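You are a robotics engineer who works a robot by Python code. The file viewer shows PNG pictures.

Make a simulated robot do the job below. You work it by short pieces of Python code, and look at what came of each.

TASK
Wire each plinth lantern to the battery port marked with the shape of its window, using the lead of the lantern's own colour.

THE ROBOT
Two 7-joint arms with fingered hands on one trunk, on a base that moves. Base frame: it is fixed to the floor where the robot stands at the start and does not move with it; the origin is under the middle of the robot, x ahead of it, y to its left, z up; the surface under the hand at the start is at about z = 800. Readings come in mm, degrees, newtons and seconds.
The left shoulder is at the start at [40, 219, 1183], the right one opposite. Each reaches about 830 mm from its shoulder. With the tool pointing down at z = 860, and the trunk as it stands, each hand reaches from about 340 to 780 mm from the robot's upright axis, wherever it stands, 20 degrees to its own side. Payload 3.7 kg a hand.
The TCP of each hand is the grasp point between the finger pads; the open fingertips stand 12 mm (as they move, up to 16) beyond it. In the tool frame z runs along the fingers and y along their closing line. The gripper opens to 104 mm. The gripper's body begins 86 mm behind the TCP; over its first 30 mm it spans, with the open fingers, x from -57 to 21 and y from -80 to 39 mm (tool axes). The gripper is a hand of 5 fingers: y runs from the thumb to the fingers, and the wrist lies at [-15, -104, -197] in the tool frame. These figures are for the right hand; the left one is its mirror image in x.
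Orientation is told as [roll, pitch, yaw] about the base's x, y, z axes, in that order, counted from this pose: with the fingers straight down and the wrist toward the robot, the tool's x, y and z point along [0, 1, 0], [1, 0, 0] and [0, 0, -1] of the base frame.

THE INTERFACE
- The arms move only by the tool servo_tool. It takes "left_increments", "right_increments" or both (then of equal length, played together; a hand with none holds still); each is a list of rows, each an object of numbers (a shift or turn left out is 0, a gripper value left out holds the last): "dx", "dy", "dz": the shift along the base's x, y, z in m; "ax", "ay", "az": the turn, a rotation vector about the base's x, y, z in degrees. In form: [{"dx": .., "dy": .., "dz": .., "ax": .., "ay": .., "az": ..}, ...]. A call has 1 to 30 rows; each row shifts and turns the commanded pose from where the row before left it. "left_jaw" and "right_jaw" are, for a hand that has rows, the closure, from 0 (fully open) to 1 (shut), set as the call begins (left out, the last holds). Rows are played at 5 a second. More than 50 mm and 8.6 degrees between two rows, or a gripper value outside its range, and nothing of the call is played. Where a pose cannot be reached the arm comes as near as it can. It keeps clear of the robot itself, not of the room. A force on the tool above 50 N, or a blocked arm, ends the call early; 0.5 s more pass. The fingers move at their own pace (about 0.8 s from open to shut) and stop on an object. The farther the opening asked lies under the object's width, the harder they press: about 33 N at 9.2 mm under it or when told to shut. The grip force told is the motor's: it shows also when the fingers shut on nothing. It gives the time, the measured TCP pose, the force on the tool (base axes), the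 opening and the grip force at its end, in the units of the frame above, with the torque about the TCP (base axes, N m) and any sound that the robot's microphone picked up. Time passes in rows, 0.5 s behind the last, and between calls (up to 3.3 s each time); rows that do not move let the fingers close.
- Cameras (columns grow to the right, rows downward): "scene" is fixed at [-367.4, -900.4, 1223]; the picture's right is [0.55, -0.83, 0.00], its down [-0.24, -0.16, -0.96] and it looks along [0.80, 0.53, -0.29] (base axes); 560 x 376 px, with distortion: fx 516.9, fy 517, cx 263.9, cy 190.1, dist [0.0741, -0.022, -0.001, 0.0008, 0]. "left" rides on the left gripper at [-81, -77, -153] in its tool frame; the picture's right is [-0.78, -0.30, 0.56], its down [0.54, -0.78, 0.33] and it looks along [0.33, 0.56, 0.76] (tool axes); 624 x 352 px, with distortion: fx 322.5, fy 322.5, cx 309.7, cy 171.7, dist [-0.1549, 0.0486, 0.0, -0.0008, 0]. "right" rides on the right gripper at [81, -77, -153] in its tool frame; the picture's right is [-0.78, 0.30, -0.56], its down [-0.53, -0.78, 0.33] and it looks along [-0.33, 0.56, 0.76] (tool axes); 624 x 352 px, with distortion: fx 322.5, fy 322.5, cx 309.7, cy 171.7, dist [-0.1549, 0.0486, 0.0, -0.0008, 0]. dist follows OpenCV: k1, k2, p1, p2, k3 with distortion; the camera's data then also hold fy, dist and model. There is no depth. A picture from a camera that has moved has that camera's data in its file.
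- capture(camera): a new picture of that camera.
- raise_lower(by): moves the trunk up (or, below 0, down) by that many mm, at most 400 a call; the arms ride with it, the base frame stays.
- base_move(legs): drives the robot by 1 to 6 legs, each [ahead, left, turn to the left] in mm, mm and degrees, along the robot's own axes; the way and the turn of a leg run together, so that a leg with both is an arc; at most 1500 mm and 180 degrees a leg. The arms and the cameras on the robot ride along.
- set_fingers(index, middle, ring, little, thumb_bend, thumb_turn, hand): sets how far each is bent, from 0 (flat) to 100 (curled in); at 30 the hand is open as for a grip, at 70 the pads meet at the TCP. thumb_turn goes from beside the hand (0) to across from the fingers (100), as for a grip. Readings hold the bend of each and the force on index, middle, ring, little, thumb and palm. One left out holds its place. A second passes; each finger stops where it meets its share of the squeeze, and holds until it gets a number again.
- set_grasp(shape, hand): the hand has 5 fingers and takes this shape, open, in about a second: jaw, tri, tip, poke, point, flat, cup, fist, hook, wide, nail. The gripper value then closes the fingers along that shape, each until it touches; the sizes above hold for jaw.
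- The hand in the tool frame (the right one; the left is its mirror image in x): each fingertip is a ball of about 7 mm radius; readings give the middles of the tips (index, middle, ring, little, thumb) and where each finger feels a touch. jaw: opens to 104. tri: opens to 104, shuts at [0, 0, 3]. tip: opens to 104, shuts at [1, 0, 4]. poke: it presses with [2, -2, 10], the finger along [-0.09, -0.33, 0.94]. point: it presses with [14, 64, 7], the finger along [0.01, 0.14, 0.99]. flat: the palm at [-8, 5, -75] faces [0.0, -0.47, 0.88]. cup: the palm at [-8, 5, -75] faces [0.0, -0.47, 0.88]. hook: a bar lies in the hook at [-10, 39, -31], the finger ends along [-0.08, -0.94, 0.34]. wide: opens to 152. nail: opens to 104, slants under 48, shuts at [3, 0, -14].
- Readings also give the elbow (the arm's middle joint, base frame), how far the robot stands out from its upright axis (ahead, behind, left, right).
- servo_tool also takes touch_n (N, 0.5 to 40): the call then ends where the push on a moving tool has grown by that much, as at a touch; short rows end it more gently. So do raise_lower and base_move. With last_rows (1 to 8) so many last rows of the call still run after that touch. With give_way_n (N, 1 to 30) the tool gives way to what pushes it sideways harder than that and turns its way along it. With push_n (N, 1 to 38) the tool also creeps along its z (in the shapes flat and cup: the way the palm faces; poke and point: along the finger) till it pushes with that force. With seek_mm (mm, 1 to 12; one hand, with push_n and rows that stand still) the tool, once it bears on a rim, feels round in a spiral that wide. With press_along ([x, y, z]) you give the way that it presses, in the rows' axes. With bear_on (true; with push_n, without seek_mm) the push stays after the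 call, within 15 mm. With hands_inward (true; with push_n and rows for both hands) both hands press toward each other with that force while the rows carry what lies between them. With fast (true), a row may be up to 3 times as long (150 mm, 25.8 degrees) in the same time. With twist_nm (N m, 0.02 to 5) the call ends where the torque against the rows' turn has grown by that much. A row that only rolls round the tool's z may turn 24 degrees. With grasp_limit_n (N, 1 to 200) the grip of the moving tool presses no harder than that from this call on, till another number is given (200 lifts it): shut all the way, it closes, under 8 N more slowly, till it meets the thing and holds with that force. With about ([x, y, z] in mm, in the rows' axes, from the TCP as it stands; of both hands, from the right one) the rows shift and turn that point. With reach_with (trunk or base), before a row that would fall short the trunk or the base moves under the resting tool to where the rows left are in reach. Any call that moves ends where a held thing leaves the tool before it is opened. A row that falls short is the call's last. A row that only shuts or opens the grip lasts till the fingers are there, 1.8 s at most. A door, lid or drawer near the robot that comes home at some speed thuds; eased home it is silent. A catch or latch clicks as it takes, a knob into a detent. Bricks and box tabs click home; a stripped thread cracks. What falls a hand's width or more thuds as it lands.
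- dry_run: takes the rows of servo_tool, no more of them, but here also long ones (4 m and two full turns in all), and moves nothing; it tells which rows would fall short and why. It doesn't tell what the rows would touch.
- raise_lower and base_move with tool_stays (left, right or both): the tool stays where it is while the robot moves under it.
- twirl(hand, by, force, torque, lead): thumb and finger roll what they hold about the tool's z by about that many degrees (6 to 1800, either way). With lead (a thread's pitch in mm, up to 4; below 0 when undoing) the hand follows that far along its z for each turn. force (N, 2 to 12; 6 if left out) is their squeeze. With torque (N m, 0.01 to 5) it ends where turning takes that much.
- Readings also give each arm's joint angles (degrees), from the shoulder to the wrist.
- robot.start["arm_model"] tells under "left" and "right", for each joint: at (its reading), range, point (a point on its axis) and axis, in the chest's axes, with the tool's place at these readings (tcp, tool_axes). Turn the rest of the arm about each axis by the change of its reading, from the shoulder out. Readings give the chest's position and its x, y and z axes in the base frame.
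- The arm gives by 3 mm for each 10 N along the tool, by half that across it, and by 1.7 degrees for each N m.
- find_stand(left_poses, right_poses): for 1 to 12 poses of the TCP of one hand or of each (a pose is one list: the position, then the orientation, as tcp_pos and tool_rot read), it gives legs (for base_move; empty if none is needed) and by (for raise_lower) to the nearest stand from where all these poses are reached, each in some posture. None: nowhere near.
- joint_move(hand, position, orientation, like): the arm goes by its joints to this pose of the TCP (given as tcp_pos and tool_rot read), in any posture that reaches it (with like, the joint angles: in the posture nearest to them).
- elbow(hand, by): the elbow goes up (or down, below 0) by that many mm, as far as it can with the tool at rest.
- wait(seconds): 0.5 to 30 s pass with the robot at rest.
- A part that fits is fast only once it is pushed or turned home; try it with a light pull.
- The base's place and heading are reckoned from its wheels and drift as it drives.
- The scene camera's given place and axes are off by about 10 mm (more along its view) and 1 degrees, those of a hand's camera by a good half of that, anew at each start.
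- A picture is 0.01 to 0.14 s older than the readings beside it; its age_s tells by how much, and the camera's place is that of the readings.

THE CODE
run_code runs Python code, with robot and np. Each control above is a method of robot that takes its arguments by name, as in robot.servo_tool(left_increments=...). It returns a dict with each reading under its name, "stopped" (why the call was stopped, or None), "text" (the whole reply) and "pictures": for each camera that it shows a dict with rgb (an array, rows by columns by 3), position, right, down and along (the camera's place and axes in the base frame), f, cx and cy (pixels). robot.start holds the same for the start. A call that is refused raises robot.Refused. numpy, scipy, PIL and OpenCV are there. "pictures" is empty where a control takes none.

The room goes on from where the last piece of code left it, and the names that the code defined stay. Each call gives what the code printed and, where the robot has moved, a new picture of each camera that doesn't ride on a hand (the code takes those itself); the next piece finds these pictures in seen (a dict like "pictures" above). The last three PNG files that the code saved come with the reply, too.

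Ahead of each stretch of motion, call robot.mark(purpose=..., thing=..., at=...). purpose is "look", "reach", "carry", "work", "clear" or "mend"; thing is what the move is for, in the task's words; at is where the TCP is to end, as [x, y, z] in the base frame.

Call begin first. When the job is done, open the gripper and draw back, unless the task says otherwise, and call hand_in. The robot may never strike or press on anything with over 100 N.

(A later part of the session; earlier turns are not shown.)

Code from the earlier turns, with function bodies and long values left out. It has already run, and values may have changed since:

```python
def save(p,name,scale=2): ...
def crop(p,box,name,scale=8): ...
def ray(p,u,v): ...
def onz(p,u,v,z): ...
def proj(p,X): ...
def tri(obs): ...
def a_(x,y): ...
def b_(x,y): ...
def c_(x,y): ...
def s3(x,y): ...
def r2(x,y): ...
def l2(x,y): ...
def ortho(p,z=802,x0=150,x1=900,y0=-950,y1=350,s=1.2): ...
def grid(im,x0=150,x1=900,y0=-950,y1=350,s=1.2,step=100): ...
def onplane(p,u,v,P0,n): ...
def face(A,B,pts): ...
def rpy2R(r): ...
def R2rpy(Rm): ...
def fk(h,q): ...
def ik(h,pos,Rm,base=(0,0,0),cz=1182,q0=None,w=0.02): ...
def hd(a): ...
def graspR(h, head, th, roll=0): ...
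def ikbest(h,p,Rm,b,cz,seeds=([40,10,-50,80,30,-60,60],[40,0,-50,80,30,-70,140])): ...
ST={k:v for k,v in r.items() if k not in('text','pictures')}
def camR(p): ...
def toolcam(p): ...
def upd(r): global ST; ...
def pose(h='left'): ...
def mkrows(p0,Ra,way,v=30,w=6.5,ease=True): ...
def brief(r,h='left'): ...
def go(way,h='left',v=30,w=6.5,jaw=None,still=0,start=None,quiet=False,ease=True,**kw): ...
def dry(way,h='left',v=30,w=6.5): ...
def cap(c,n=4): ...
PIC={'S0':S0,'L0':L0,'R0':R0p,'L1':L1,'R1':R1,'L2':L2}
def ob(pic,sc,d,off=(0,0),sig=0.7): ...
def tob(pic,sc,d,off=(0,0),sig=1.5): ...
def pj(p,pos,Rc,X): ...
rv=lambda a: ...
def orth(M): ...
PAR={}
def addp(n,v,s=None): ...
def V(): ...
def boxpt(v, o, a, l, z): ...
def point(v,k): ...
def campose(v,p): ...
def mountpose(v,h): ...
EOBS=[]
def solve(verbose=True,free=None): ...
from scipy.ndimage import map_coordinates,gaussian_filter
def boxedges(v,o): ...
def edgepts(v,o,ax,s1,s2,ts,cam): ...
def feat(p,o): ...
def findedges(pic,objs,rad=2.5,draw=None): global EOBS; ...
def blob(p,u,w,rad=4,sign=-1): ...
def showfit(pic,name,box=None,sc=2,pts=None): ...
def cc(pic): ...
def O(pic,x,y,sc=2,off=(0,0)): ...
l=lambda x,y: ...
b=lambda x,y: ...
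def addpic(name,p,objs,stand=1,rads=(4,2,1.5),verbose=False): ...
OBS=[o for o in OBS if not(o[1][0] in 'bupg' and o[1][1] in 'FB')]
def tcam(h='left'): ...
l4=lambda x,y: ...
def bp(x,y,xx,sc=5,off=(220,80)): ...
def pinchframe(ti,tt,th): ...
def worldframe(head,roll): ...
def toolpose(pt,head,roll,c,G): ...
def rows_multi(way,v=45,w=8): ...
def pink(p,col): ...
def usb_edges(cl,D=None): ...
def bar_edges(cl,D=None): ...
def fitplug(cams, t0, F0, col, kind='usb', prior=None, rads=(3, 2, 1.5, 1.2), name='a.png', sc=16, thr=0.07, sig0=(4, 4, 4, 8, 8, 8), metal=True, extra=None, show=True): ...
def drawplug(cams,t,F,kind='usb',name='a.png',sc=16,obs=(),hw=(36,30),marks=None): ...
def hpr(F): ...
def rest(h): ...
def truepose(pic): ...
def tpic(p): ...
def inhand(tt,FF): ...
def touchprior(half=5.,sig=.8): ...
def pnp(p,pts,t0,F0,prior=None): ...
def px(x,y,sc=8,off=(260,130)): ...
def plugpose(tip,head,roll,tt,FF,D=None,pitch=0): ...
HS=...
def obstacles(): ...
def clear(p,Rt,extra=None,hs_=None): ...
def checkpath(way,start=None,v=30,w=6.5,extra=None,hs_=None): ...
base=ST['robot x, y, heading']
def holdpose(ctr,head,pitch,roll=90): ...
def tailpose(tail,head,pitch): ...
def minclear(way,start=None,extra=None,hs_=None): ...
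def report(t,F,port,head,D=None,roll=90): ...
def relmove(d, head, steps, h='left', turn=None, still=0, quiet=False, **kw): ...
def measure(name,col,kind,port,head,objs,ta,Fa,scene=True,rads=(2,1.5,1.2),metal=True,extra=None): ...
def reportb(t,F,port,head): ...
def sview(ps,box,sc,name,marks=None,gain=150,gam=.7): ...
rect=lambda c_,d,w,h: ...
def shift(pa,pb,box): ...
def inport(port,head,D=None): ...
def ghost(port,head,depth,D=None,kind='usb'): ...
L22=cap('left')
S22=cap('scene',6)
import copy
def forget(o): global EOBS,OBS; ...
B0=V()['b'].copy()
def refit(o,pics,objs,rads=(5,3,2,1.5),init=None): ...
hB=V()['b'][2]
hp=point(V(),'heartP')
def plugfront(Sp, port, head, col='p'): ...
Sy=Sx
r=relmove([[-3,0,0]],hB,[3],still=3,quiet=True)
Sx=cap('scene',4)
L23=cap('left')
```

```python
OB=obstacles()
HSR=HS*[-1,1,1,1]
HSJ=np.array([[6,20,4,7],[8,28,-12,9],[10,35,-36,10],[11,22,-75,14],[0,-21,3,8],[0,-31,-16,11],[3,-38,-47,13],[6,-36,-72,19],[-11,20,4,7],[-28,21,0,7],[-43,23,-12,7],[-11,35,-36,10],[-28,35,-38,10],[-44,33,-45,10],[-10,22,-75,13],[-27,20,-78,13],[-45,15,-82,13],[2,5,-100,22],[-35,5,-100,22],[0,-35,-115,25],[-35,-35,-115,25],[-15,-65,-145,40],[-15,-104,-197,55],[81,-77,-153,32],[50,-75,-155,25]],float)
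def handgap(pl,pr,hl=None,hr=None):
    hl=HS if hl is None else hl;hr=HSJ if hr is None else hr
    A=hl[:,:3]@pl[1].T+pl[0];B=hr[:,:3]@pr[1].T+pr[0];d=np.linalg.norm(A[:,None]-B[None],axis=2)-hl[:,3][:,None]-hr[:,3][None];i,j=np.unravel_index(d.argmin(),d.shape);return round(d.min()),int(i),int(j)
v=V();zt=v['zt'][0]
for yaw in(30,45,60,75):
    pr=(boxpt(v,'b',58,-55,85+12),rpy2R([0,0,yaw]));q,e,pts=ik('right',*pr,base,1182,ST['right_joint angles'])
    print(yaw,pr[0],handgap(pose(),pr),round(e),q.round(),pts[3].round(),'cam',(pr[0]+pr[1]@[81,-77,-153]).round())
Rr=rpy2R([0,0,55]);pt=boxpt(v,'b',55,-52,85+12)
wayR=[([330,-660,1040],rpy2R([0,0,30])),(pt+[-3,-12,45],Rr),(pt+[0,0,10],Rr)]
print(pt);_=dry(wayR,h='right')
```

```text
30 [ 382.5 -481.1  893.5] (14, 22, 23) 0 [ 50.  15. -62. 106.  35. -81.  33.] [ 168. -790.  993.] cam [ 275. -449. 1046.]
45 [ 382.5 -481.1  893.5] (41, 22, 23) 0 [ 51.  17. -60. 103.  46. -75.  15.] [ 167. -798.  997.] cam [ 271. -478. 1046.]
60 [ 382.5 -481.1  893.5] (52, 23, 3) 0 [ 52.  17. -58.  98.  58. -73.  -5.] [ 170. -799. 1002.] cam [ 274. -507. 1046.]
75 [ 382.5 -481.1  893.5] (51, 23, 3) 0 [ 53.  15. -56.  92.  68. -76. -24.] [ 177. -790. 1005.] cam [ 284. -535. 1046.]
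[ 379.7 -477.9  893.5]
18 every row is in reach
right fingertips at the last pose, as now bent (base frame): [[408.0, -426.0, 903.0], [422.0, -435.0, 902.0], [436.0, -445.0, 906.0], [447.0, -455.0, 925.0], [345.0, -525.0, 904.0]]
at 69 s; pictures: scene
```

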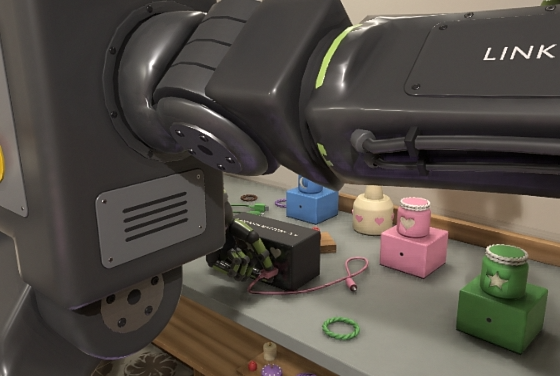

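```python
pt=boxpt(v,'b',48,-50,85+12);Rr=rpy2R([0,0,52])
wayR=[([330,-660,1040],rpy2R([0,0,30])),(pt+[-3,-12,45],Rr),(pt+[0,0,7],Rr)]
rowsR,_=mkrows(*pose('right'),wayR,34,6.5);d=hd(hB)*3.0/1000
rowsL=[dict(dx=float(d[0]/3),dy=float(d[1]/3))]*3+[dict(dx=0.)]*(len(rowsR)-3)
robot.mark(purpose='reach',thing='battery, to hold it down',at=pt.tolist())
r=upd(robot.servo_tool(left_increments=rowsL,right_increments=rowsR,right_jaw=0.75));brief(r,'right');print(r['left_tcp_pos'],r['left_wrist_force'])
robot.mark(purpose='work',thing='battery, to hold it down',at=pt.tolist())
r=upd(robot.servo_tool(right_increments=[dict(dx=0.)]*8,push_n=20,bear_on=True));brief(r,'right');print(r['left_tcp_pos'],r['left_wrist_force'])
R24=cap('right');save(R24,'right.png');L24=cap('left');S24=cap('scene')
```

```text
t 73.7 stopped: None
   tcp_pos [371.3, -474.7, 902.7]
   tool_rot [0.0, -0.1, 52.1]
   wrist_force [0.8, -1.6, -0.8]
   moment [0.01, 0.0, -0.02]
   opening 26.5
   grasp_force 0.1
   finger forces [0.1, 0.0, 0.1, 0.1, 0.0, 0.1]
   fingertips [[6.4, 20.3, 3.8], [-11.6, 20.4, 3.4], [-27.0, 20.5, 0.6], [-43.5, 21.6, -12.4], [-0.9, -21.0, 3.0]]
   joint angles [51.9, 17.2, -60.0, 104.2, 50.7, -75.2, 8.6]
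   elbow [170.7, -802.3, 1000.3]
   left_touch [[-6.3, 19.8, 2.1], None, None, None, [-6.3, 9.1, -3.1]]
   left joints allow a turn about the tool's z of [360.0, -40.0]
   right joints allow a turn about the tool's z of [70.0, -170.0]
[300.5, -478.9, 847.0] [-1.0, -2.1, 0.3]
t 75.8 stopped: None
   tcp_pos [372.2, -473.7, 896.9]
   tool_rot [0.0, -0.1, 52.3]
   wrist_force [-1.2, -1.5, 20.1]
   moment [-0.27, 0.32, 0.03]
   opening 27.1
   grasp_force 0.0
   finger forces [2.4, 0.0, 0.1, 0.0, 17.3, 0.0]
   fingertips [[6.1, 18.0, 3.6], [-11.1, 19.1, 3.8], [-27.0, 20.5, 0.6], [-43.5, 21.6, -12.4], [-0.9, -21.0, 3.0]]
   joint angles [51.5, 17.0, -60.3, 103.3, 50.4, -74.4, 8.0]
   elbow [167.2, -800.6, 1000.8]
   left_mean force [0.38, -1.43, -0.71]
   left_touch [[-7.6, 19.3, 2.1], None, None, None, [-6.2, 9.2, -3.2]]
   right_mean force [-1.9, -2.56, 15.59]
   right_still pressing with 20
   right_touch [[9.4, 19.6, 11.6], None, None, None, [3.5, -25.4, 11.9]]
   right joints allow a turn about the tool's z of [80.0, -170.0]
[299.8, -478.5, 847.6] [0.9, -2.0, -0.9]
at 76 s; pictures: scene, right.png
```

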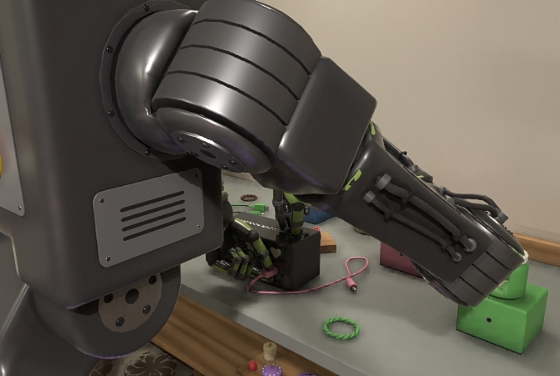

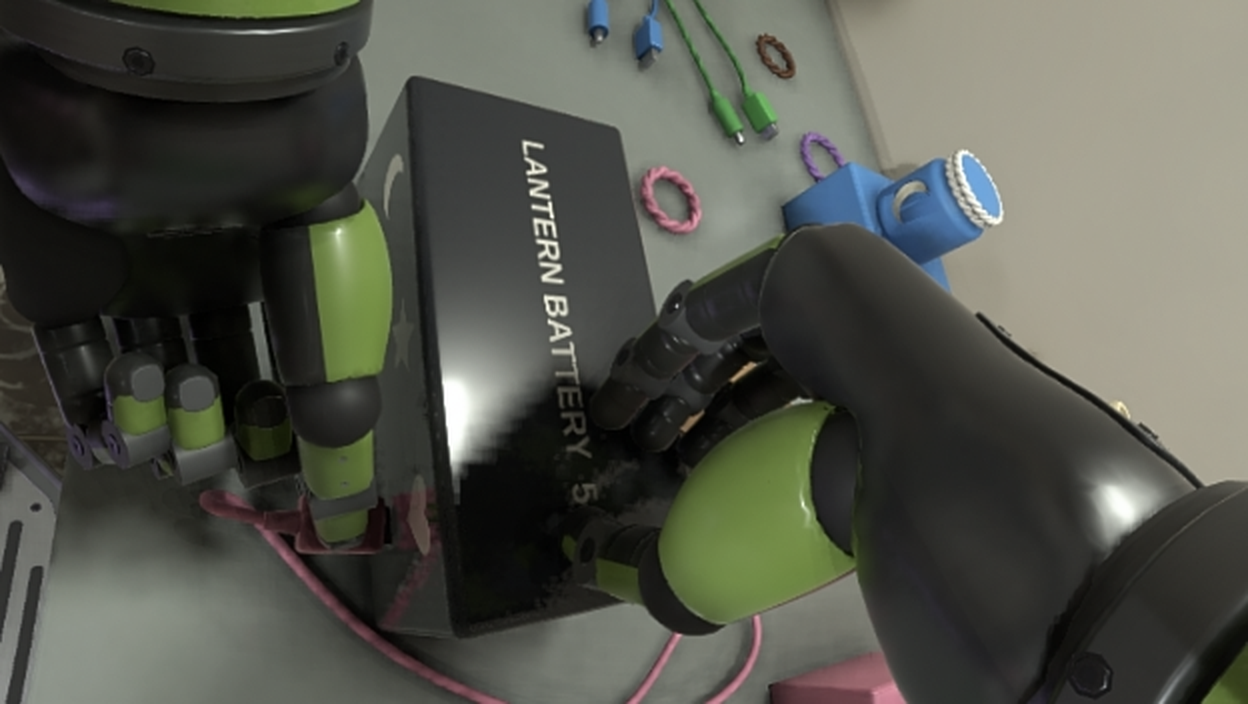

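```python
refit('b',{'S24':S24,'L24':L24,'R24':R24},'bg',rads=(3,2,1.5))
hB=V()['b'][2];hp=point(V(),'heartP');print(hp)
sview([R24],(110,225,230,300),12,'b.png',ghost(hp,hB,9)+[[hp+worldframe(hB,0)@[d,0,0] for d in(0,-50)]],gain=130)
showfit('R24','c.png',(150,20,360,340),4)
```

```text
b [ 329.67 -421.18   -5.02] [('S24', 32, 0), ('L24', 36, array([ 0.1, -0.6,  0.3,  0.1, -0.1,  0.1])), ('R24', 38, array([ 0.2, -0. , -1.2, -0.1,  0.1,  0. ]))]
[ 324.9 -475.9  831.4]
at 76 s; pictures: b.png, c.png
```

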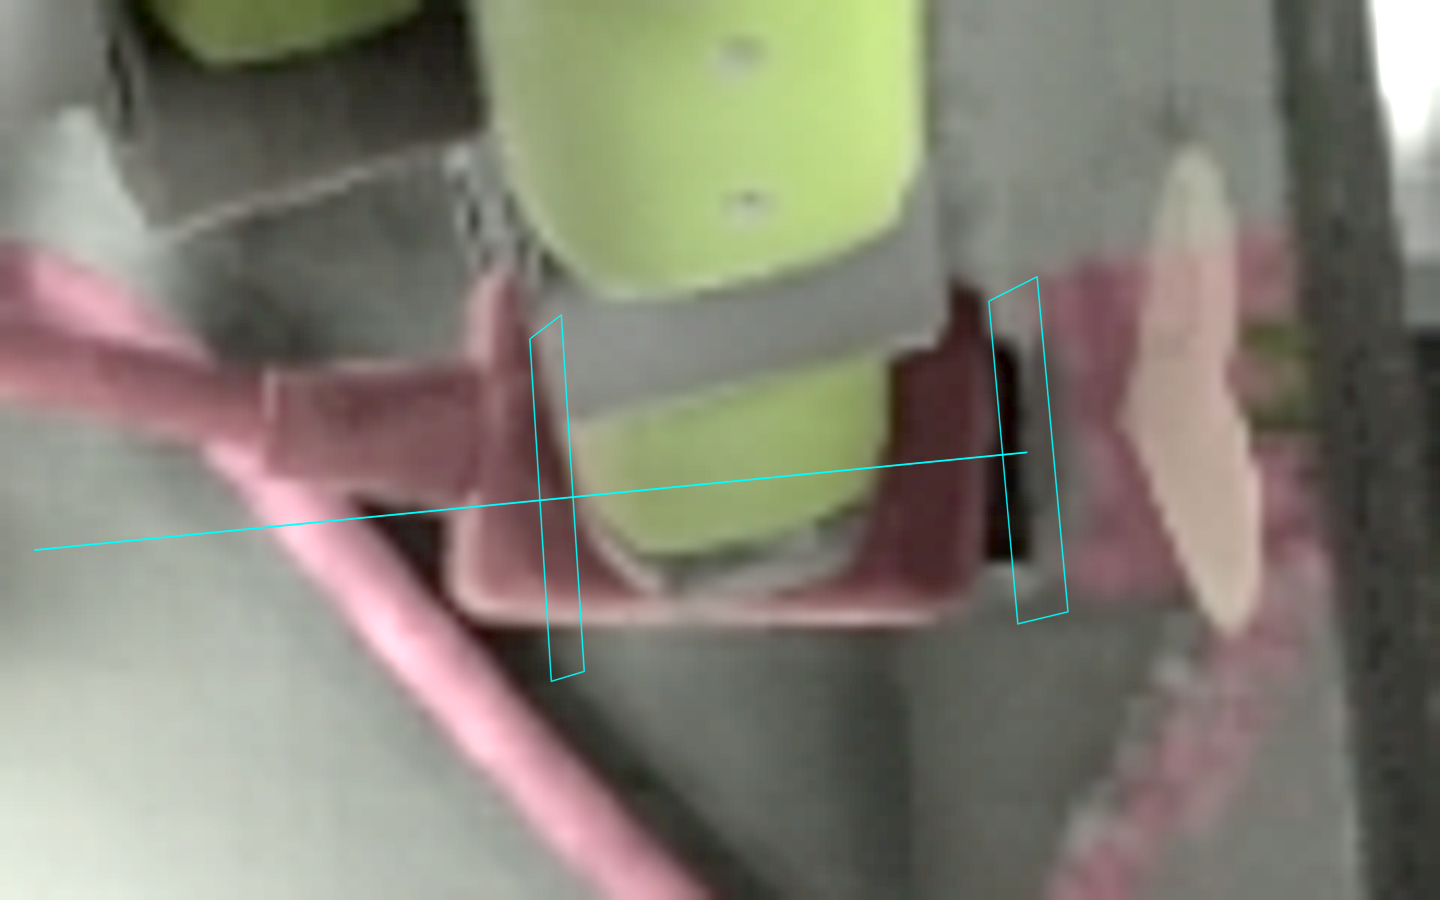

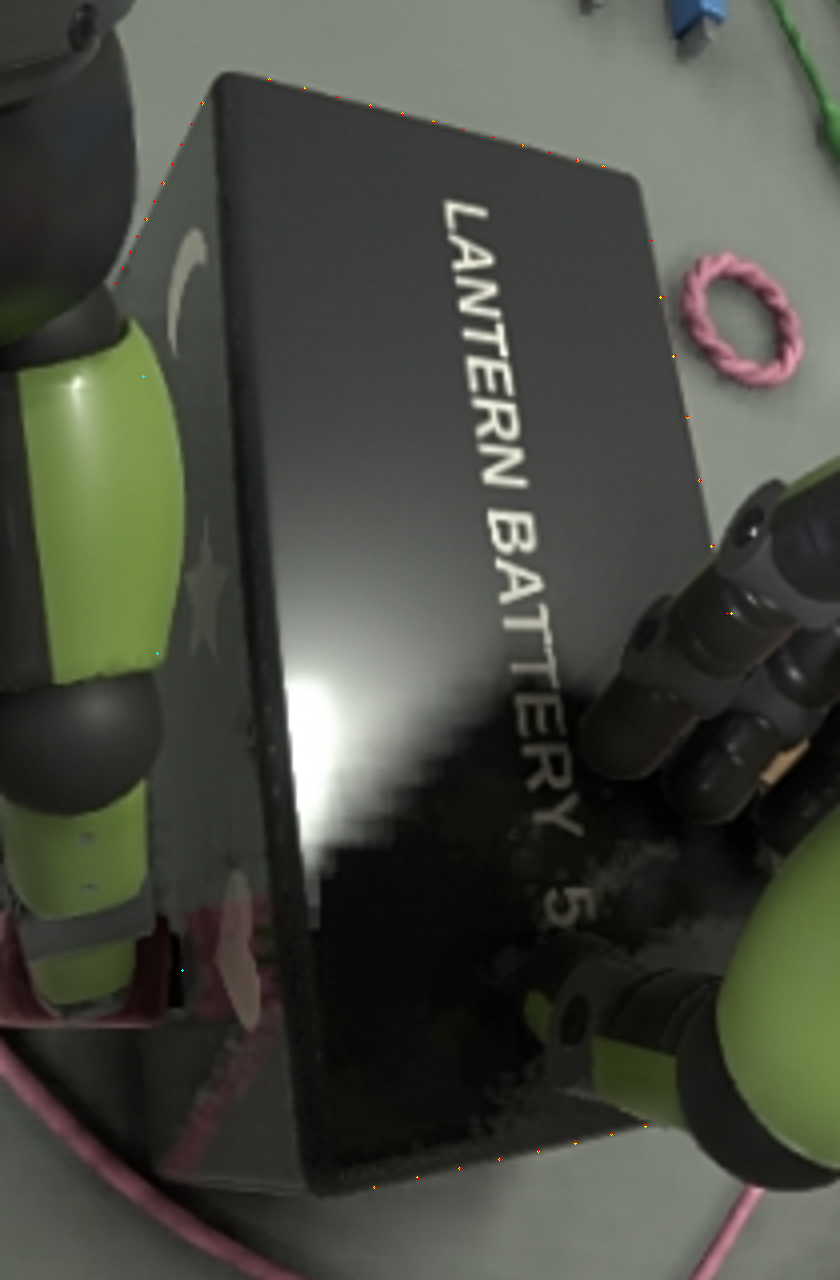

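```python
robot.mark(purpose='work',thing='pink lead, flat plug into the heart port',at=(pose()[0]+5*hd(hB)).tolist())
r=relmove([[1.5,-2.7,0]],hB,[3],turn=[[0,0,3]],quiet=True)
R25=cap('right',2);R25['stand']=1;R25['name']='R24'
r=relmove([[15,-.5,0]],hB,[15],touch_n=15,still=2);print(r['right_wrist_force'],r.get('right_still pressing with'))
print([l_ for l_ in r['text'].split('\n') if not l_.startswith(('left_','right_','trunk','robot','stands','chest'))])
R26=cap('right');R26['stand']=1;R26['name']='R24';S26=cap('scene')
sview([R25,R26],(120,225,230,300),7,'b.png',ghost(hp,hB,9)+[[hp+worldframe(hB,0)@[d,0,0] for d in(0,-50)]],gain=130)
sview([S24,S26],(243,258,283,290),18,'c.png',ghost(hp,hB,9),gain=130);print(shift(S24,S26,(303,248,328,280)))
```

```text
t 81.2 stopped: None
   tcp_pos [308.7, -481.7, 847.7]
   tool_rot [-1.8, 64.0, 100.8]
   wrist_force [-12.5, 2.4, 0.1]
   moment [0.0, 0.16, 0.09]
   opening 5.8
   grasp_force 11.1
   finger forces [9.7, 0.0, 0.0, 0.0, 11.6, 0.1]
   fingertips [[-5.5, 23.0, 6.8], [9.1, -4.2, -48.0], [24.4, -7.4, -55.6], [35.6, -8.4, -62.4], [-2.0, 5.5, -6.5]]
   joint angles [13.3, 24.9, -33.1, 124.4, 41.0, -92.8, 161.2]
   elbow [113.4, -143.7, 900.8]
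   left_mean force [-12.41, 3.08, 0.38]
   left_touch [[-5.1, 19.6, 1.1], None, None, None, [-4.0, 9.7, -3.1]]
   right_mean force [0.55, -3.8, 18.14]
   right_still pressing with 20
   right_touch [[9.8, 20.2, 11.9], None, None, None, [3.1, -23.8, 11.6]]
   left joints allow a turn about the tool's z of [120.0, -40.0]
   heard snap
   moved (in,left,up) [ 7.2 -0.1  1.6] force [-12.6   2.    0.4]
[1.4, -3.1, 18.0] 20
['time: 81.2', "left joints allow a turn about the tool's z of: [120.0, -40.0]", 'heard: snap']
([0.02, 0.02], 1.0)
at 81 s; pictures: scene, b.png, c.png
```

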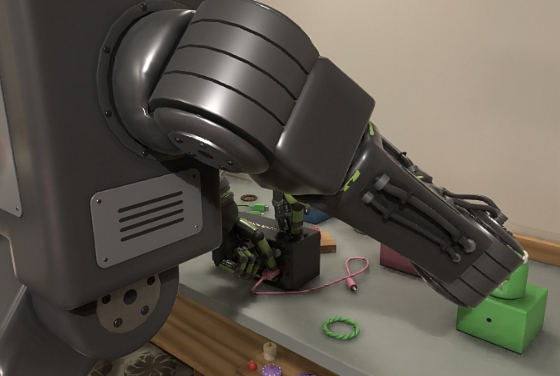

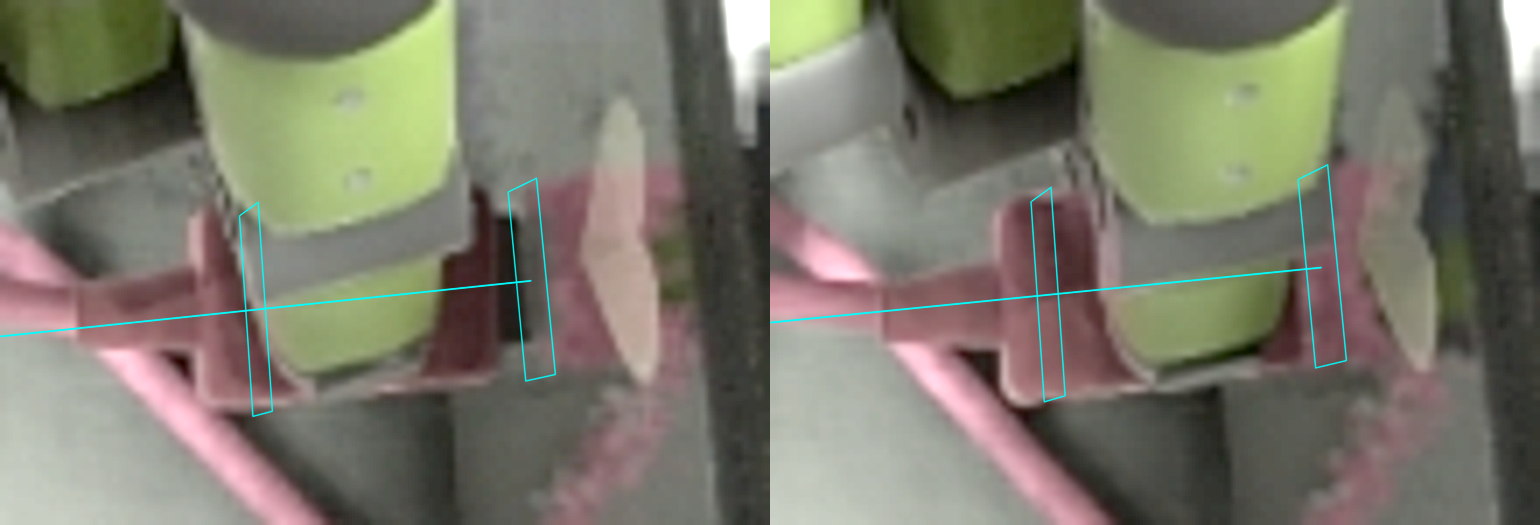

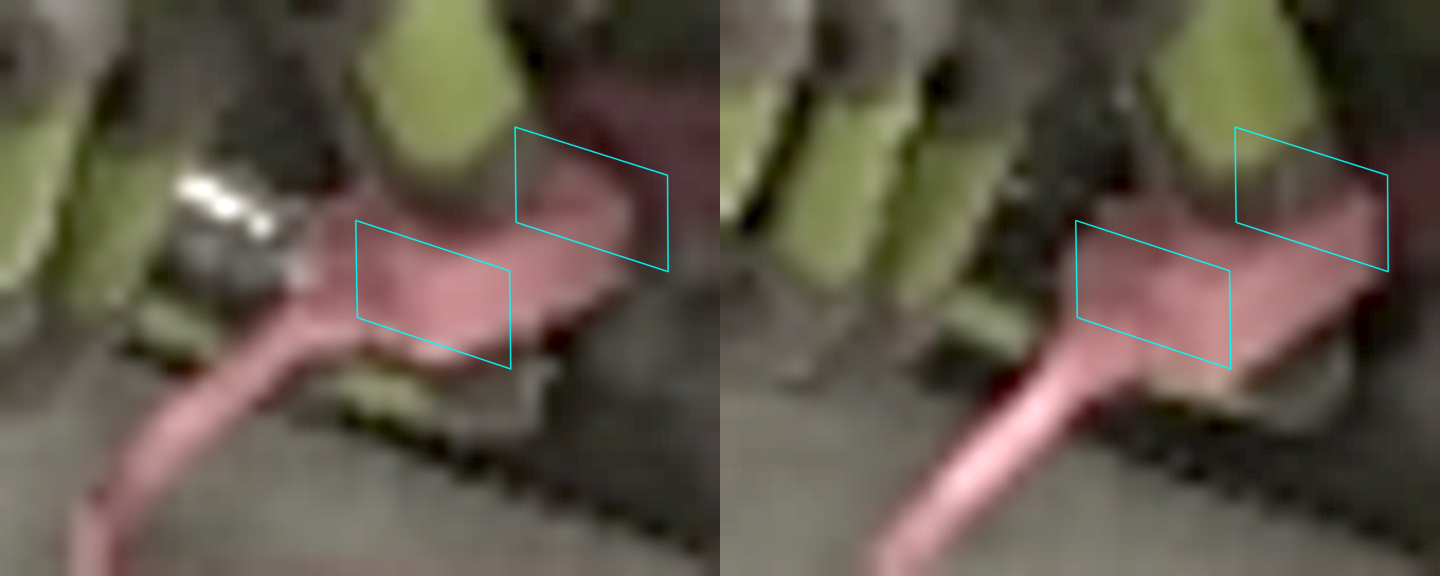

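```python
r=relmove([[-14.5,0,0]],hB,[6],still=3);print(r.get('right_still pressing with'))
R27=cap('right',8);S27=cap('scene',6)
addpic('R27',R27,'b')
sview([R27],(135,235,225,295),16,'b.png',None,gain=130)
sview([R27],(135,235,225,295),16,'a.png',ghost(hp,hB,9),gain=130)
sview([S26,S27],(243,258,283,290),18,'c.png',ghost(hp,hB,9),gain=130)
```

```text
t 83.5 stopped: None
   tcp_pos [305.7, -482.1, 847.6]
   tool_rot [-3.8, 64.2, 99.1]
   wrist_force [3.7, -1.2, 1.9]
   moment [-0.04, -0.07, -0.07]
   opening 5.8
   grasp_force 9.6
   finger forces [8.6, 0.0, 0.1, 0.0, 9.8, 0.0]
   fingertips [[-8.1, 22.2, 6.3], [9.1, -4.2, -48.0], [24.4, -7.4, -55.6], [35.6, -8.4, -62.4], [-5.7, 5.6, -4.9]]
   joint angles [11.9, 25.2, -33.4, 126.3, 39.3, -92.3, 161.7]
   elbow [106.1, -140.5, 900.4]
   left_mean force [3.98, 0.1, 1.03]
   left_touch [[-7.6, 19.8, 1.5], None, None, None, [-5.8, 9.7, -2.4]]
   right_mean force [0.68, -3.45, 20.13]
   right_still pressing with 20
   right_touch [[10.8, 22.2, 11.8], None, None, None, [5.3, -25.9, 12.0]]
   left joints allow a turn about the tool's z of [110.0, -40.0]
   moved (in,left,up) [-3.  -0.7 -0.1] force [4.  0.4 1. ]
20
R27 [ 0.24  0.39 -0.22  0.   -0.04  0.14] 33
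at 83 s; pictures: scene, b.png, a.png, c.png
```

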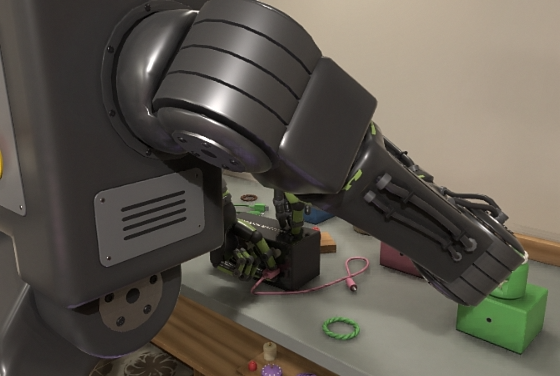

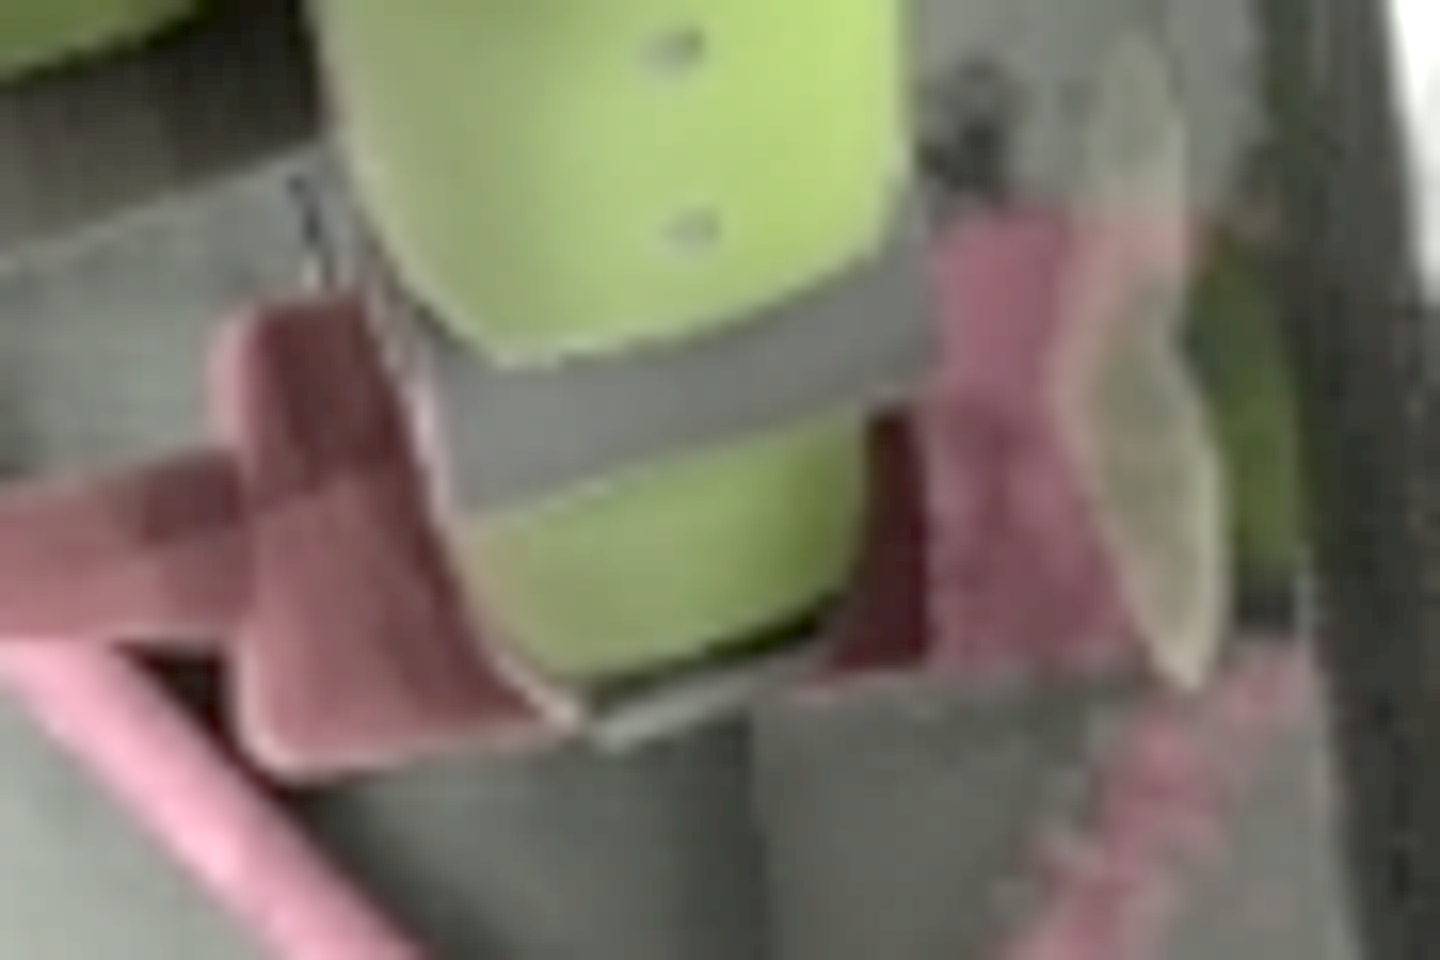

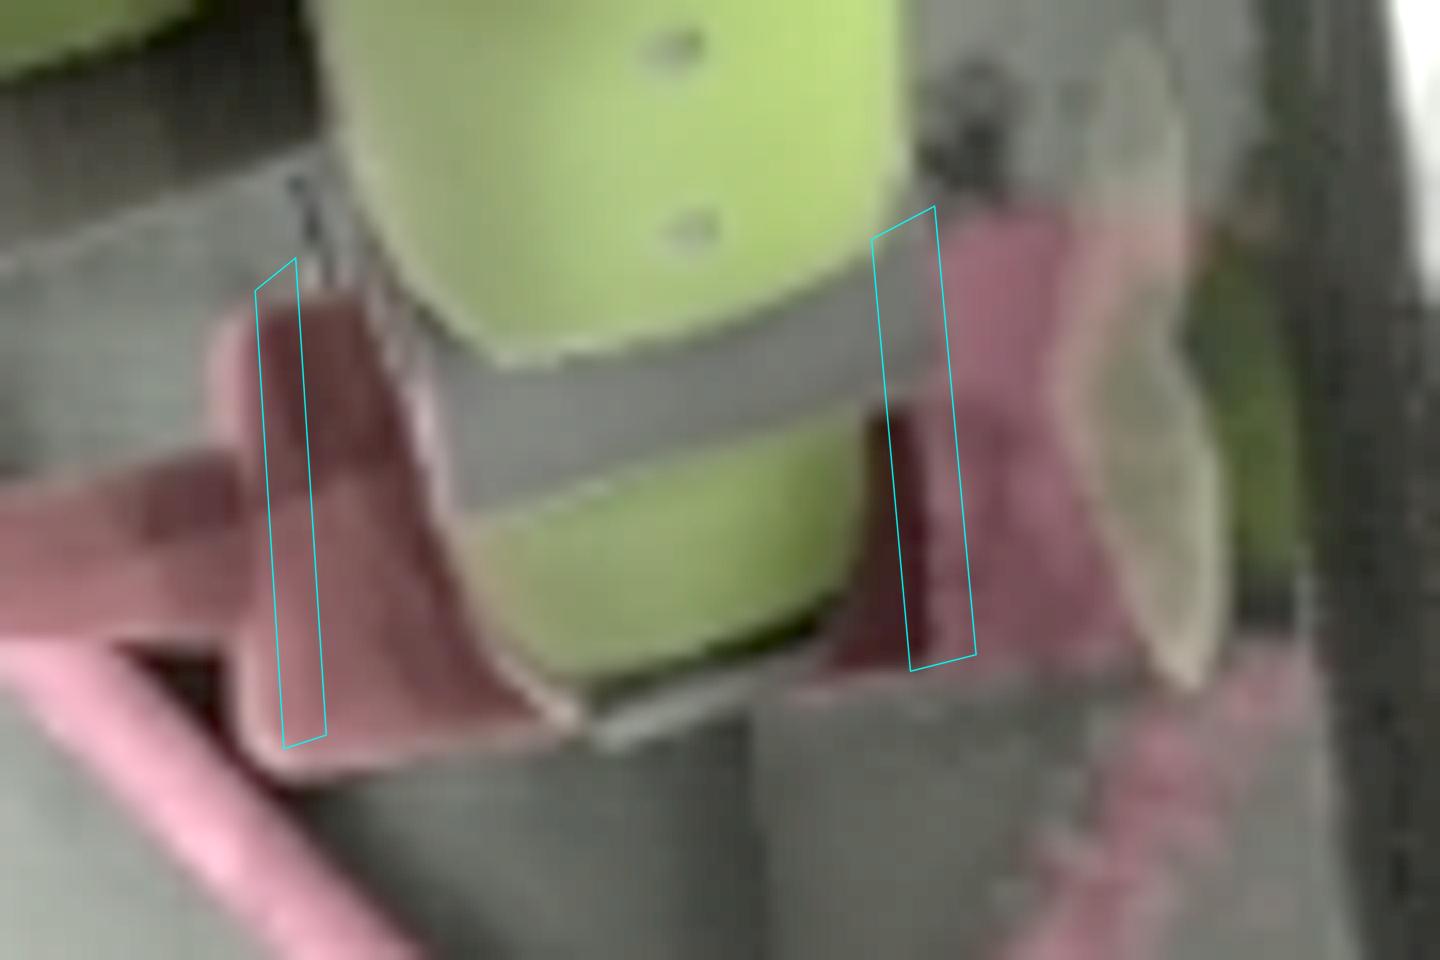

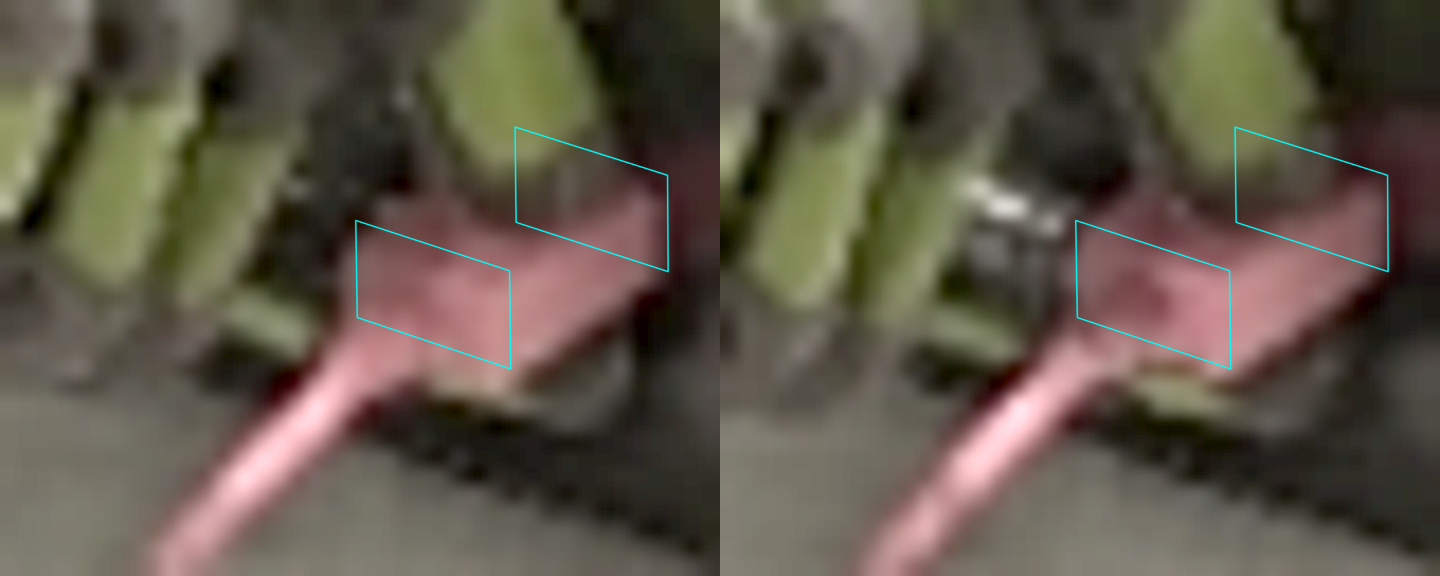

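```python
p0,Ra=pose();W_=worldframe(hB,0)
end=p0+W_@[-14,45,28]
robot.mark(purpose='clear',thing='pink lead, flat plug',at=end.tolist())
rows=[dict(dx=0.),dict(dz=-.0008),dict(dz=-.0007)]+mkrows(p0+[0,0,-1.5],Ra,[(p0+W_@[-4,26,-1],None),(end,None)],12,5)[0]
r=upd(robot.servo_tool(left_increments=rows,left_jaw=0.66));brief(r);print(r['left_shape'],r.get('right_still pressing with'))
R28=cap('right',8);S28=cap('scene',6);addpic('R28',R28,'b')
sview([R28],(135,235,225,295),16,'b.png',None,gain=150)
sview([S28,S28],(243,258,283,290),18,'c.png',ghost(hp,hB,9),gain=130)
save(R28,'right.png')
```

```text
t 86.6 stopped: None
   tcp_pos [292.1, -435.7, 876.6]
   tool_rot [-3.2, 64.2, 99.5]
   wrist_force [0.2, -0.2, 0.0]
   moment [0.03, 0.02, -0.02]
   opening 33.6
   grasp_force 0.1
   finger forces [0.0, 0.0, 0.0, 0.2, 0.0, 0.0]
   fingertips [[-0.2, 24.9, 3.7], [9.1, -4.2, -48.0], [24.4, -7.4, -55.6], [35.6, -8.4, -62.4], [0.0, -26.5, 3.4]]
   joint angles [9.5, 32.7, -26.2, 134.1, 47.6, -94.7, 162.5]
   elbow [97.7, -99.9, 919.1]
   right_still pressing with 20
   right_touch [[9.9, 21.0, 12.5], None, None, None, [2.9, -23.9, 12.4]]
   left joints allow a turn about the tool's z of [360.0, -30.0]
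tip 20
R28 [ 1.25  0.07 -1.06 -0.14 -0.1   0.01] 36
at 87 s; pictures: scene, b.png, c.png, right.png
```

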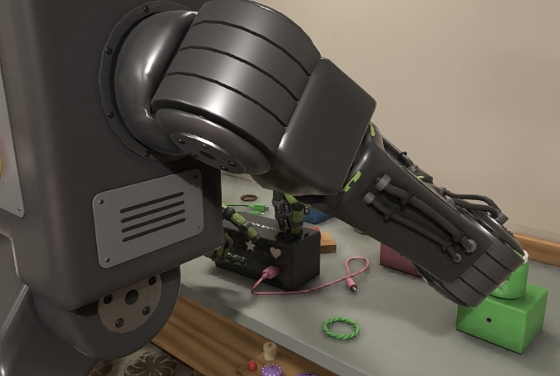

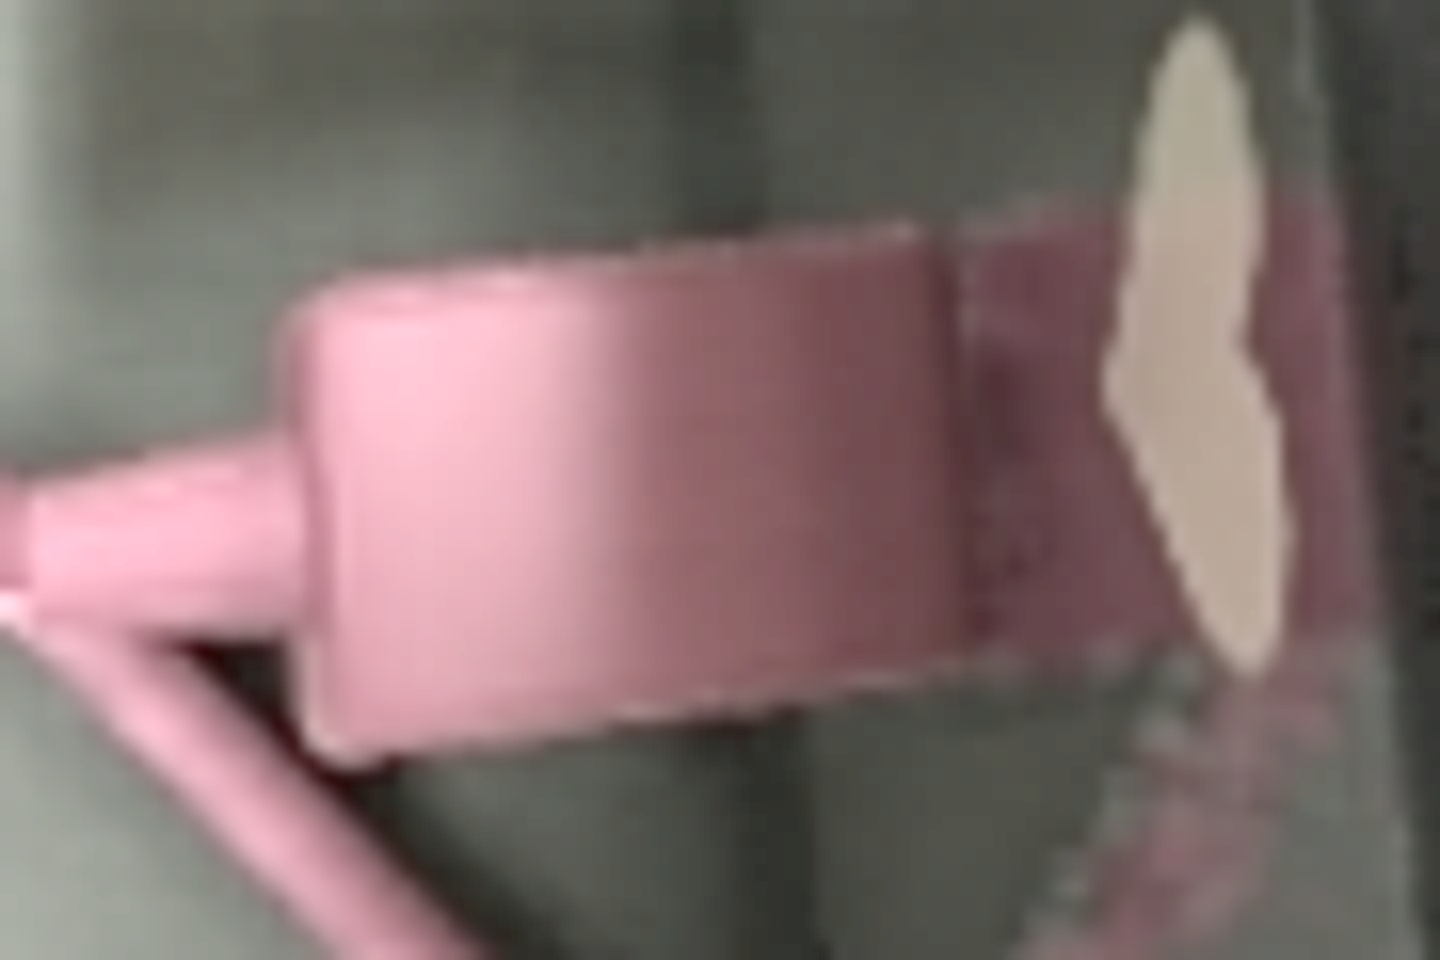

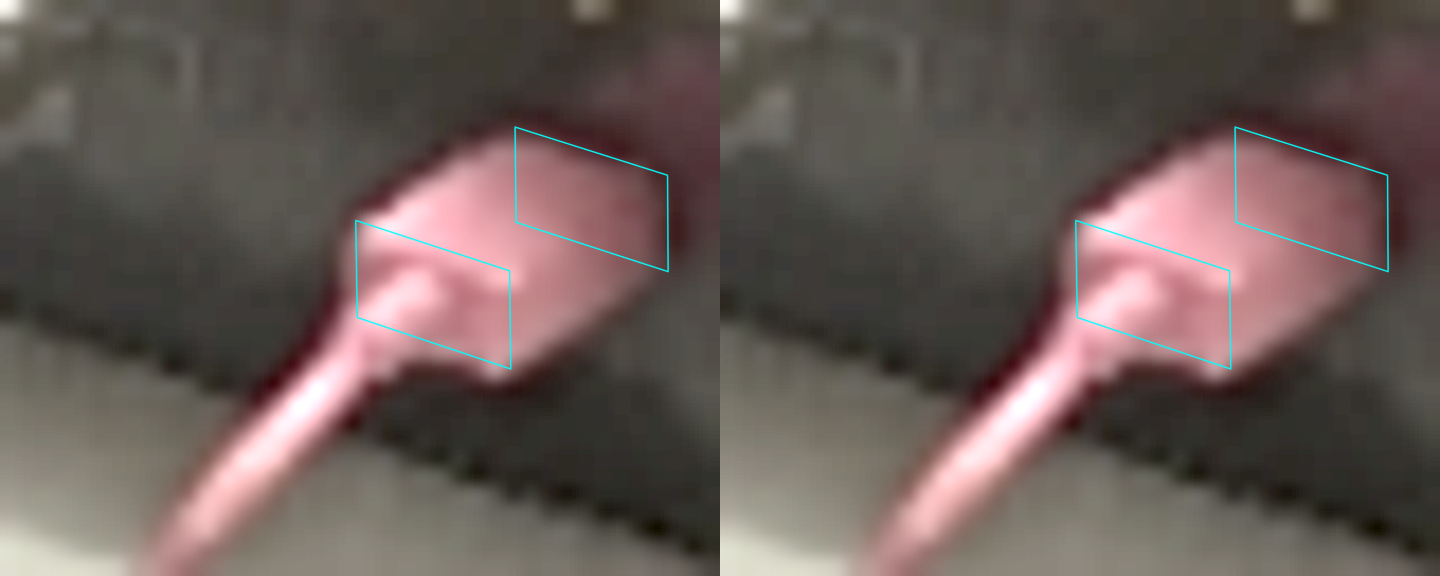

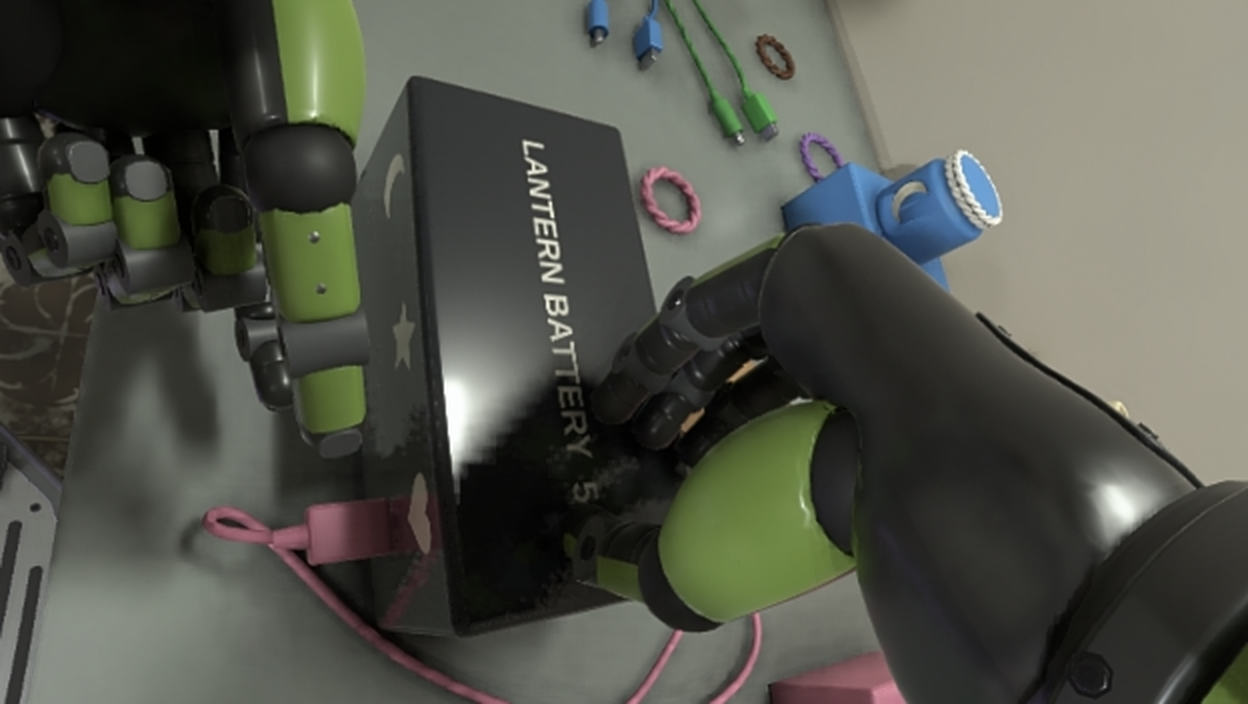

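```python
v=V();zt=v['zt'][0]
print('lids',tri([O('S0',727,308,5,(270,140)),O('L1',1081,321)]),boxpt(v,'p',45,0,0),tri([O('S0',1185,560,5,(270,140)),O('R1',411,275)]),boxpt(v,'g',45,0,0),tri([O('S0',205,129,5,(270,140)),O('R0',589,180)]),boxpt(v,'u',45,0,0))
crop(S28,(325,245,385,300),'b.png',22)
A_=onz(cc(S28),354,291,zt+7.5);B_=onz(cc(S28),346,274,zt+7.5);print(A_,B_)
hh=np.degrees(np.arctan2(*(A_-B_)[1::-1]));print(hh)
tb,Fb=fitplug([cc(S28)],(A_+B_)/2,worldframe(hh,0),'p','bar',prior=rest(7.3),sc=12,rads=(2,1.5,1));print(tb,hpr(Fb))
```

```text
lids (array([ 532. , -645.9,  922.3]), [0.1, 0.1]) [ 540.4 -646.5  796.5] (array([ 377.4, -817.9,  921.5]), [0.9, 0.9]) [ 386.5 -819.9  796.5] (array([ 675.1, -359.5,  921.2]), [0.6, 0.6]) [ 682.8 -361.1  796.5]
[ 368.5 -602.5  804. ] [ 419.8 -565.6  804. ]
-144.26043941690847
fit [ 4.5  1.1 -0.3 -0.   0.   6.2] sd [1.94 0.43 0.39 1.13 0.57 2.69] n 10 cost 4.8
[ 391.1 -587.6  803.7] [-138.1   -0.    -0. ]
at 87 s; pictures: b.png, a.png
```

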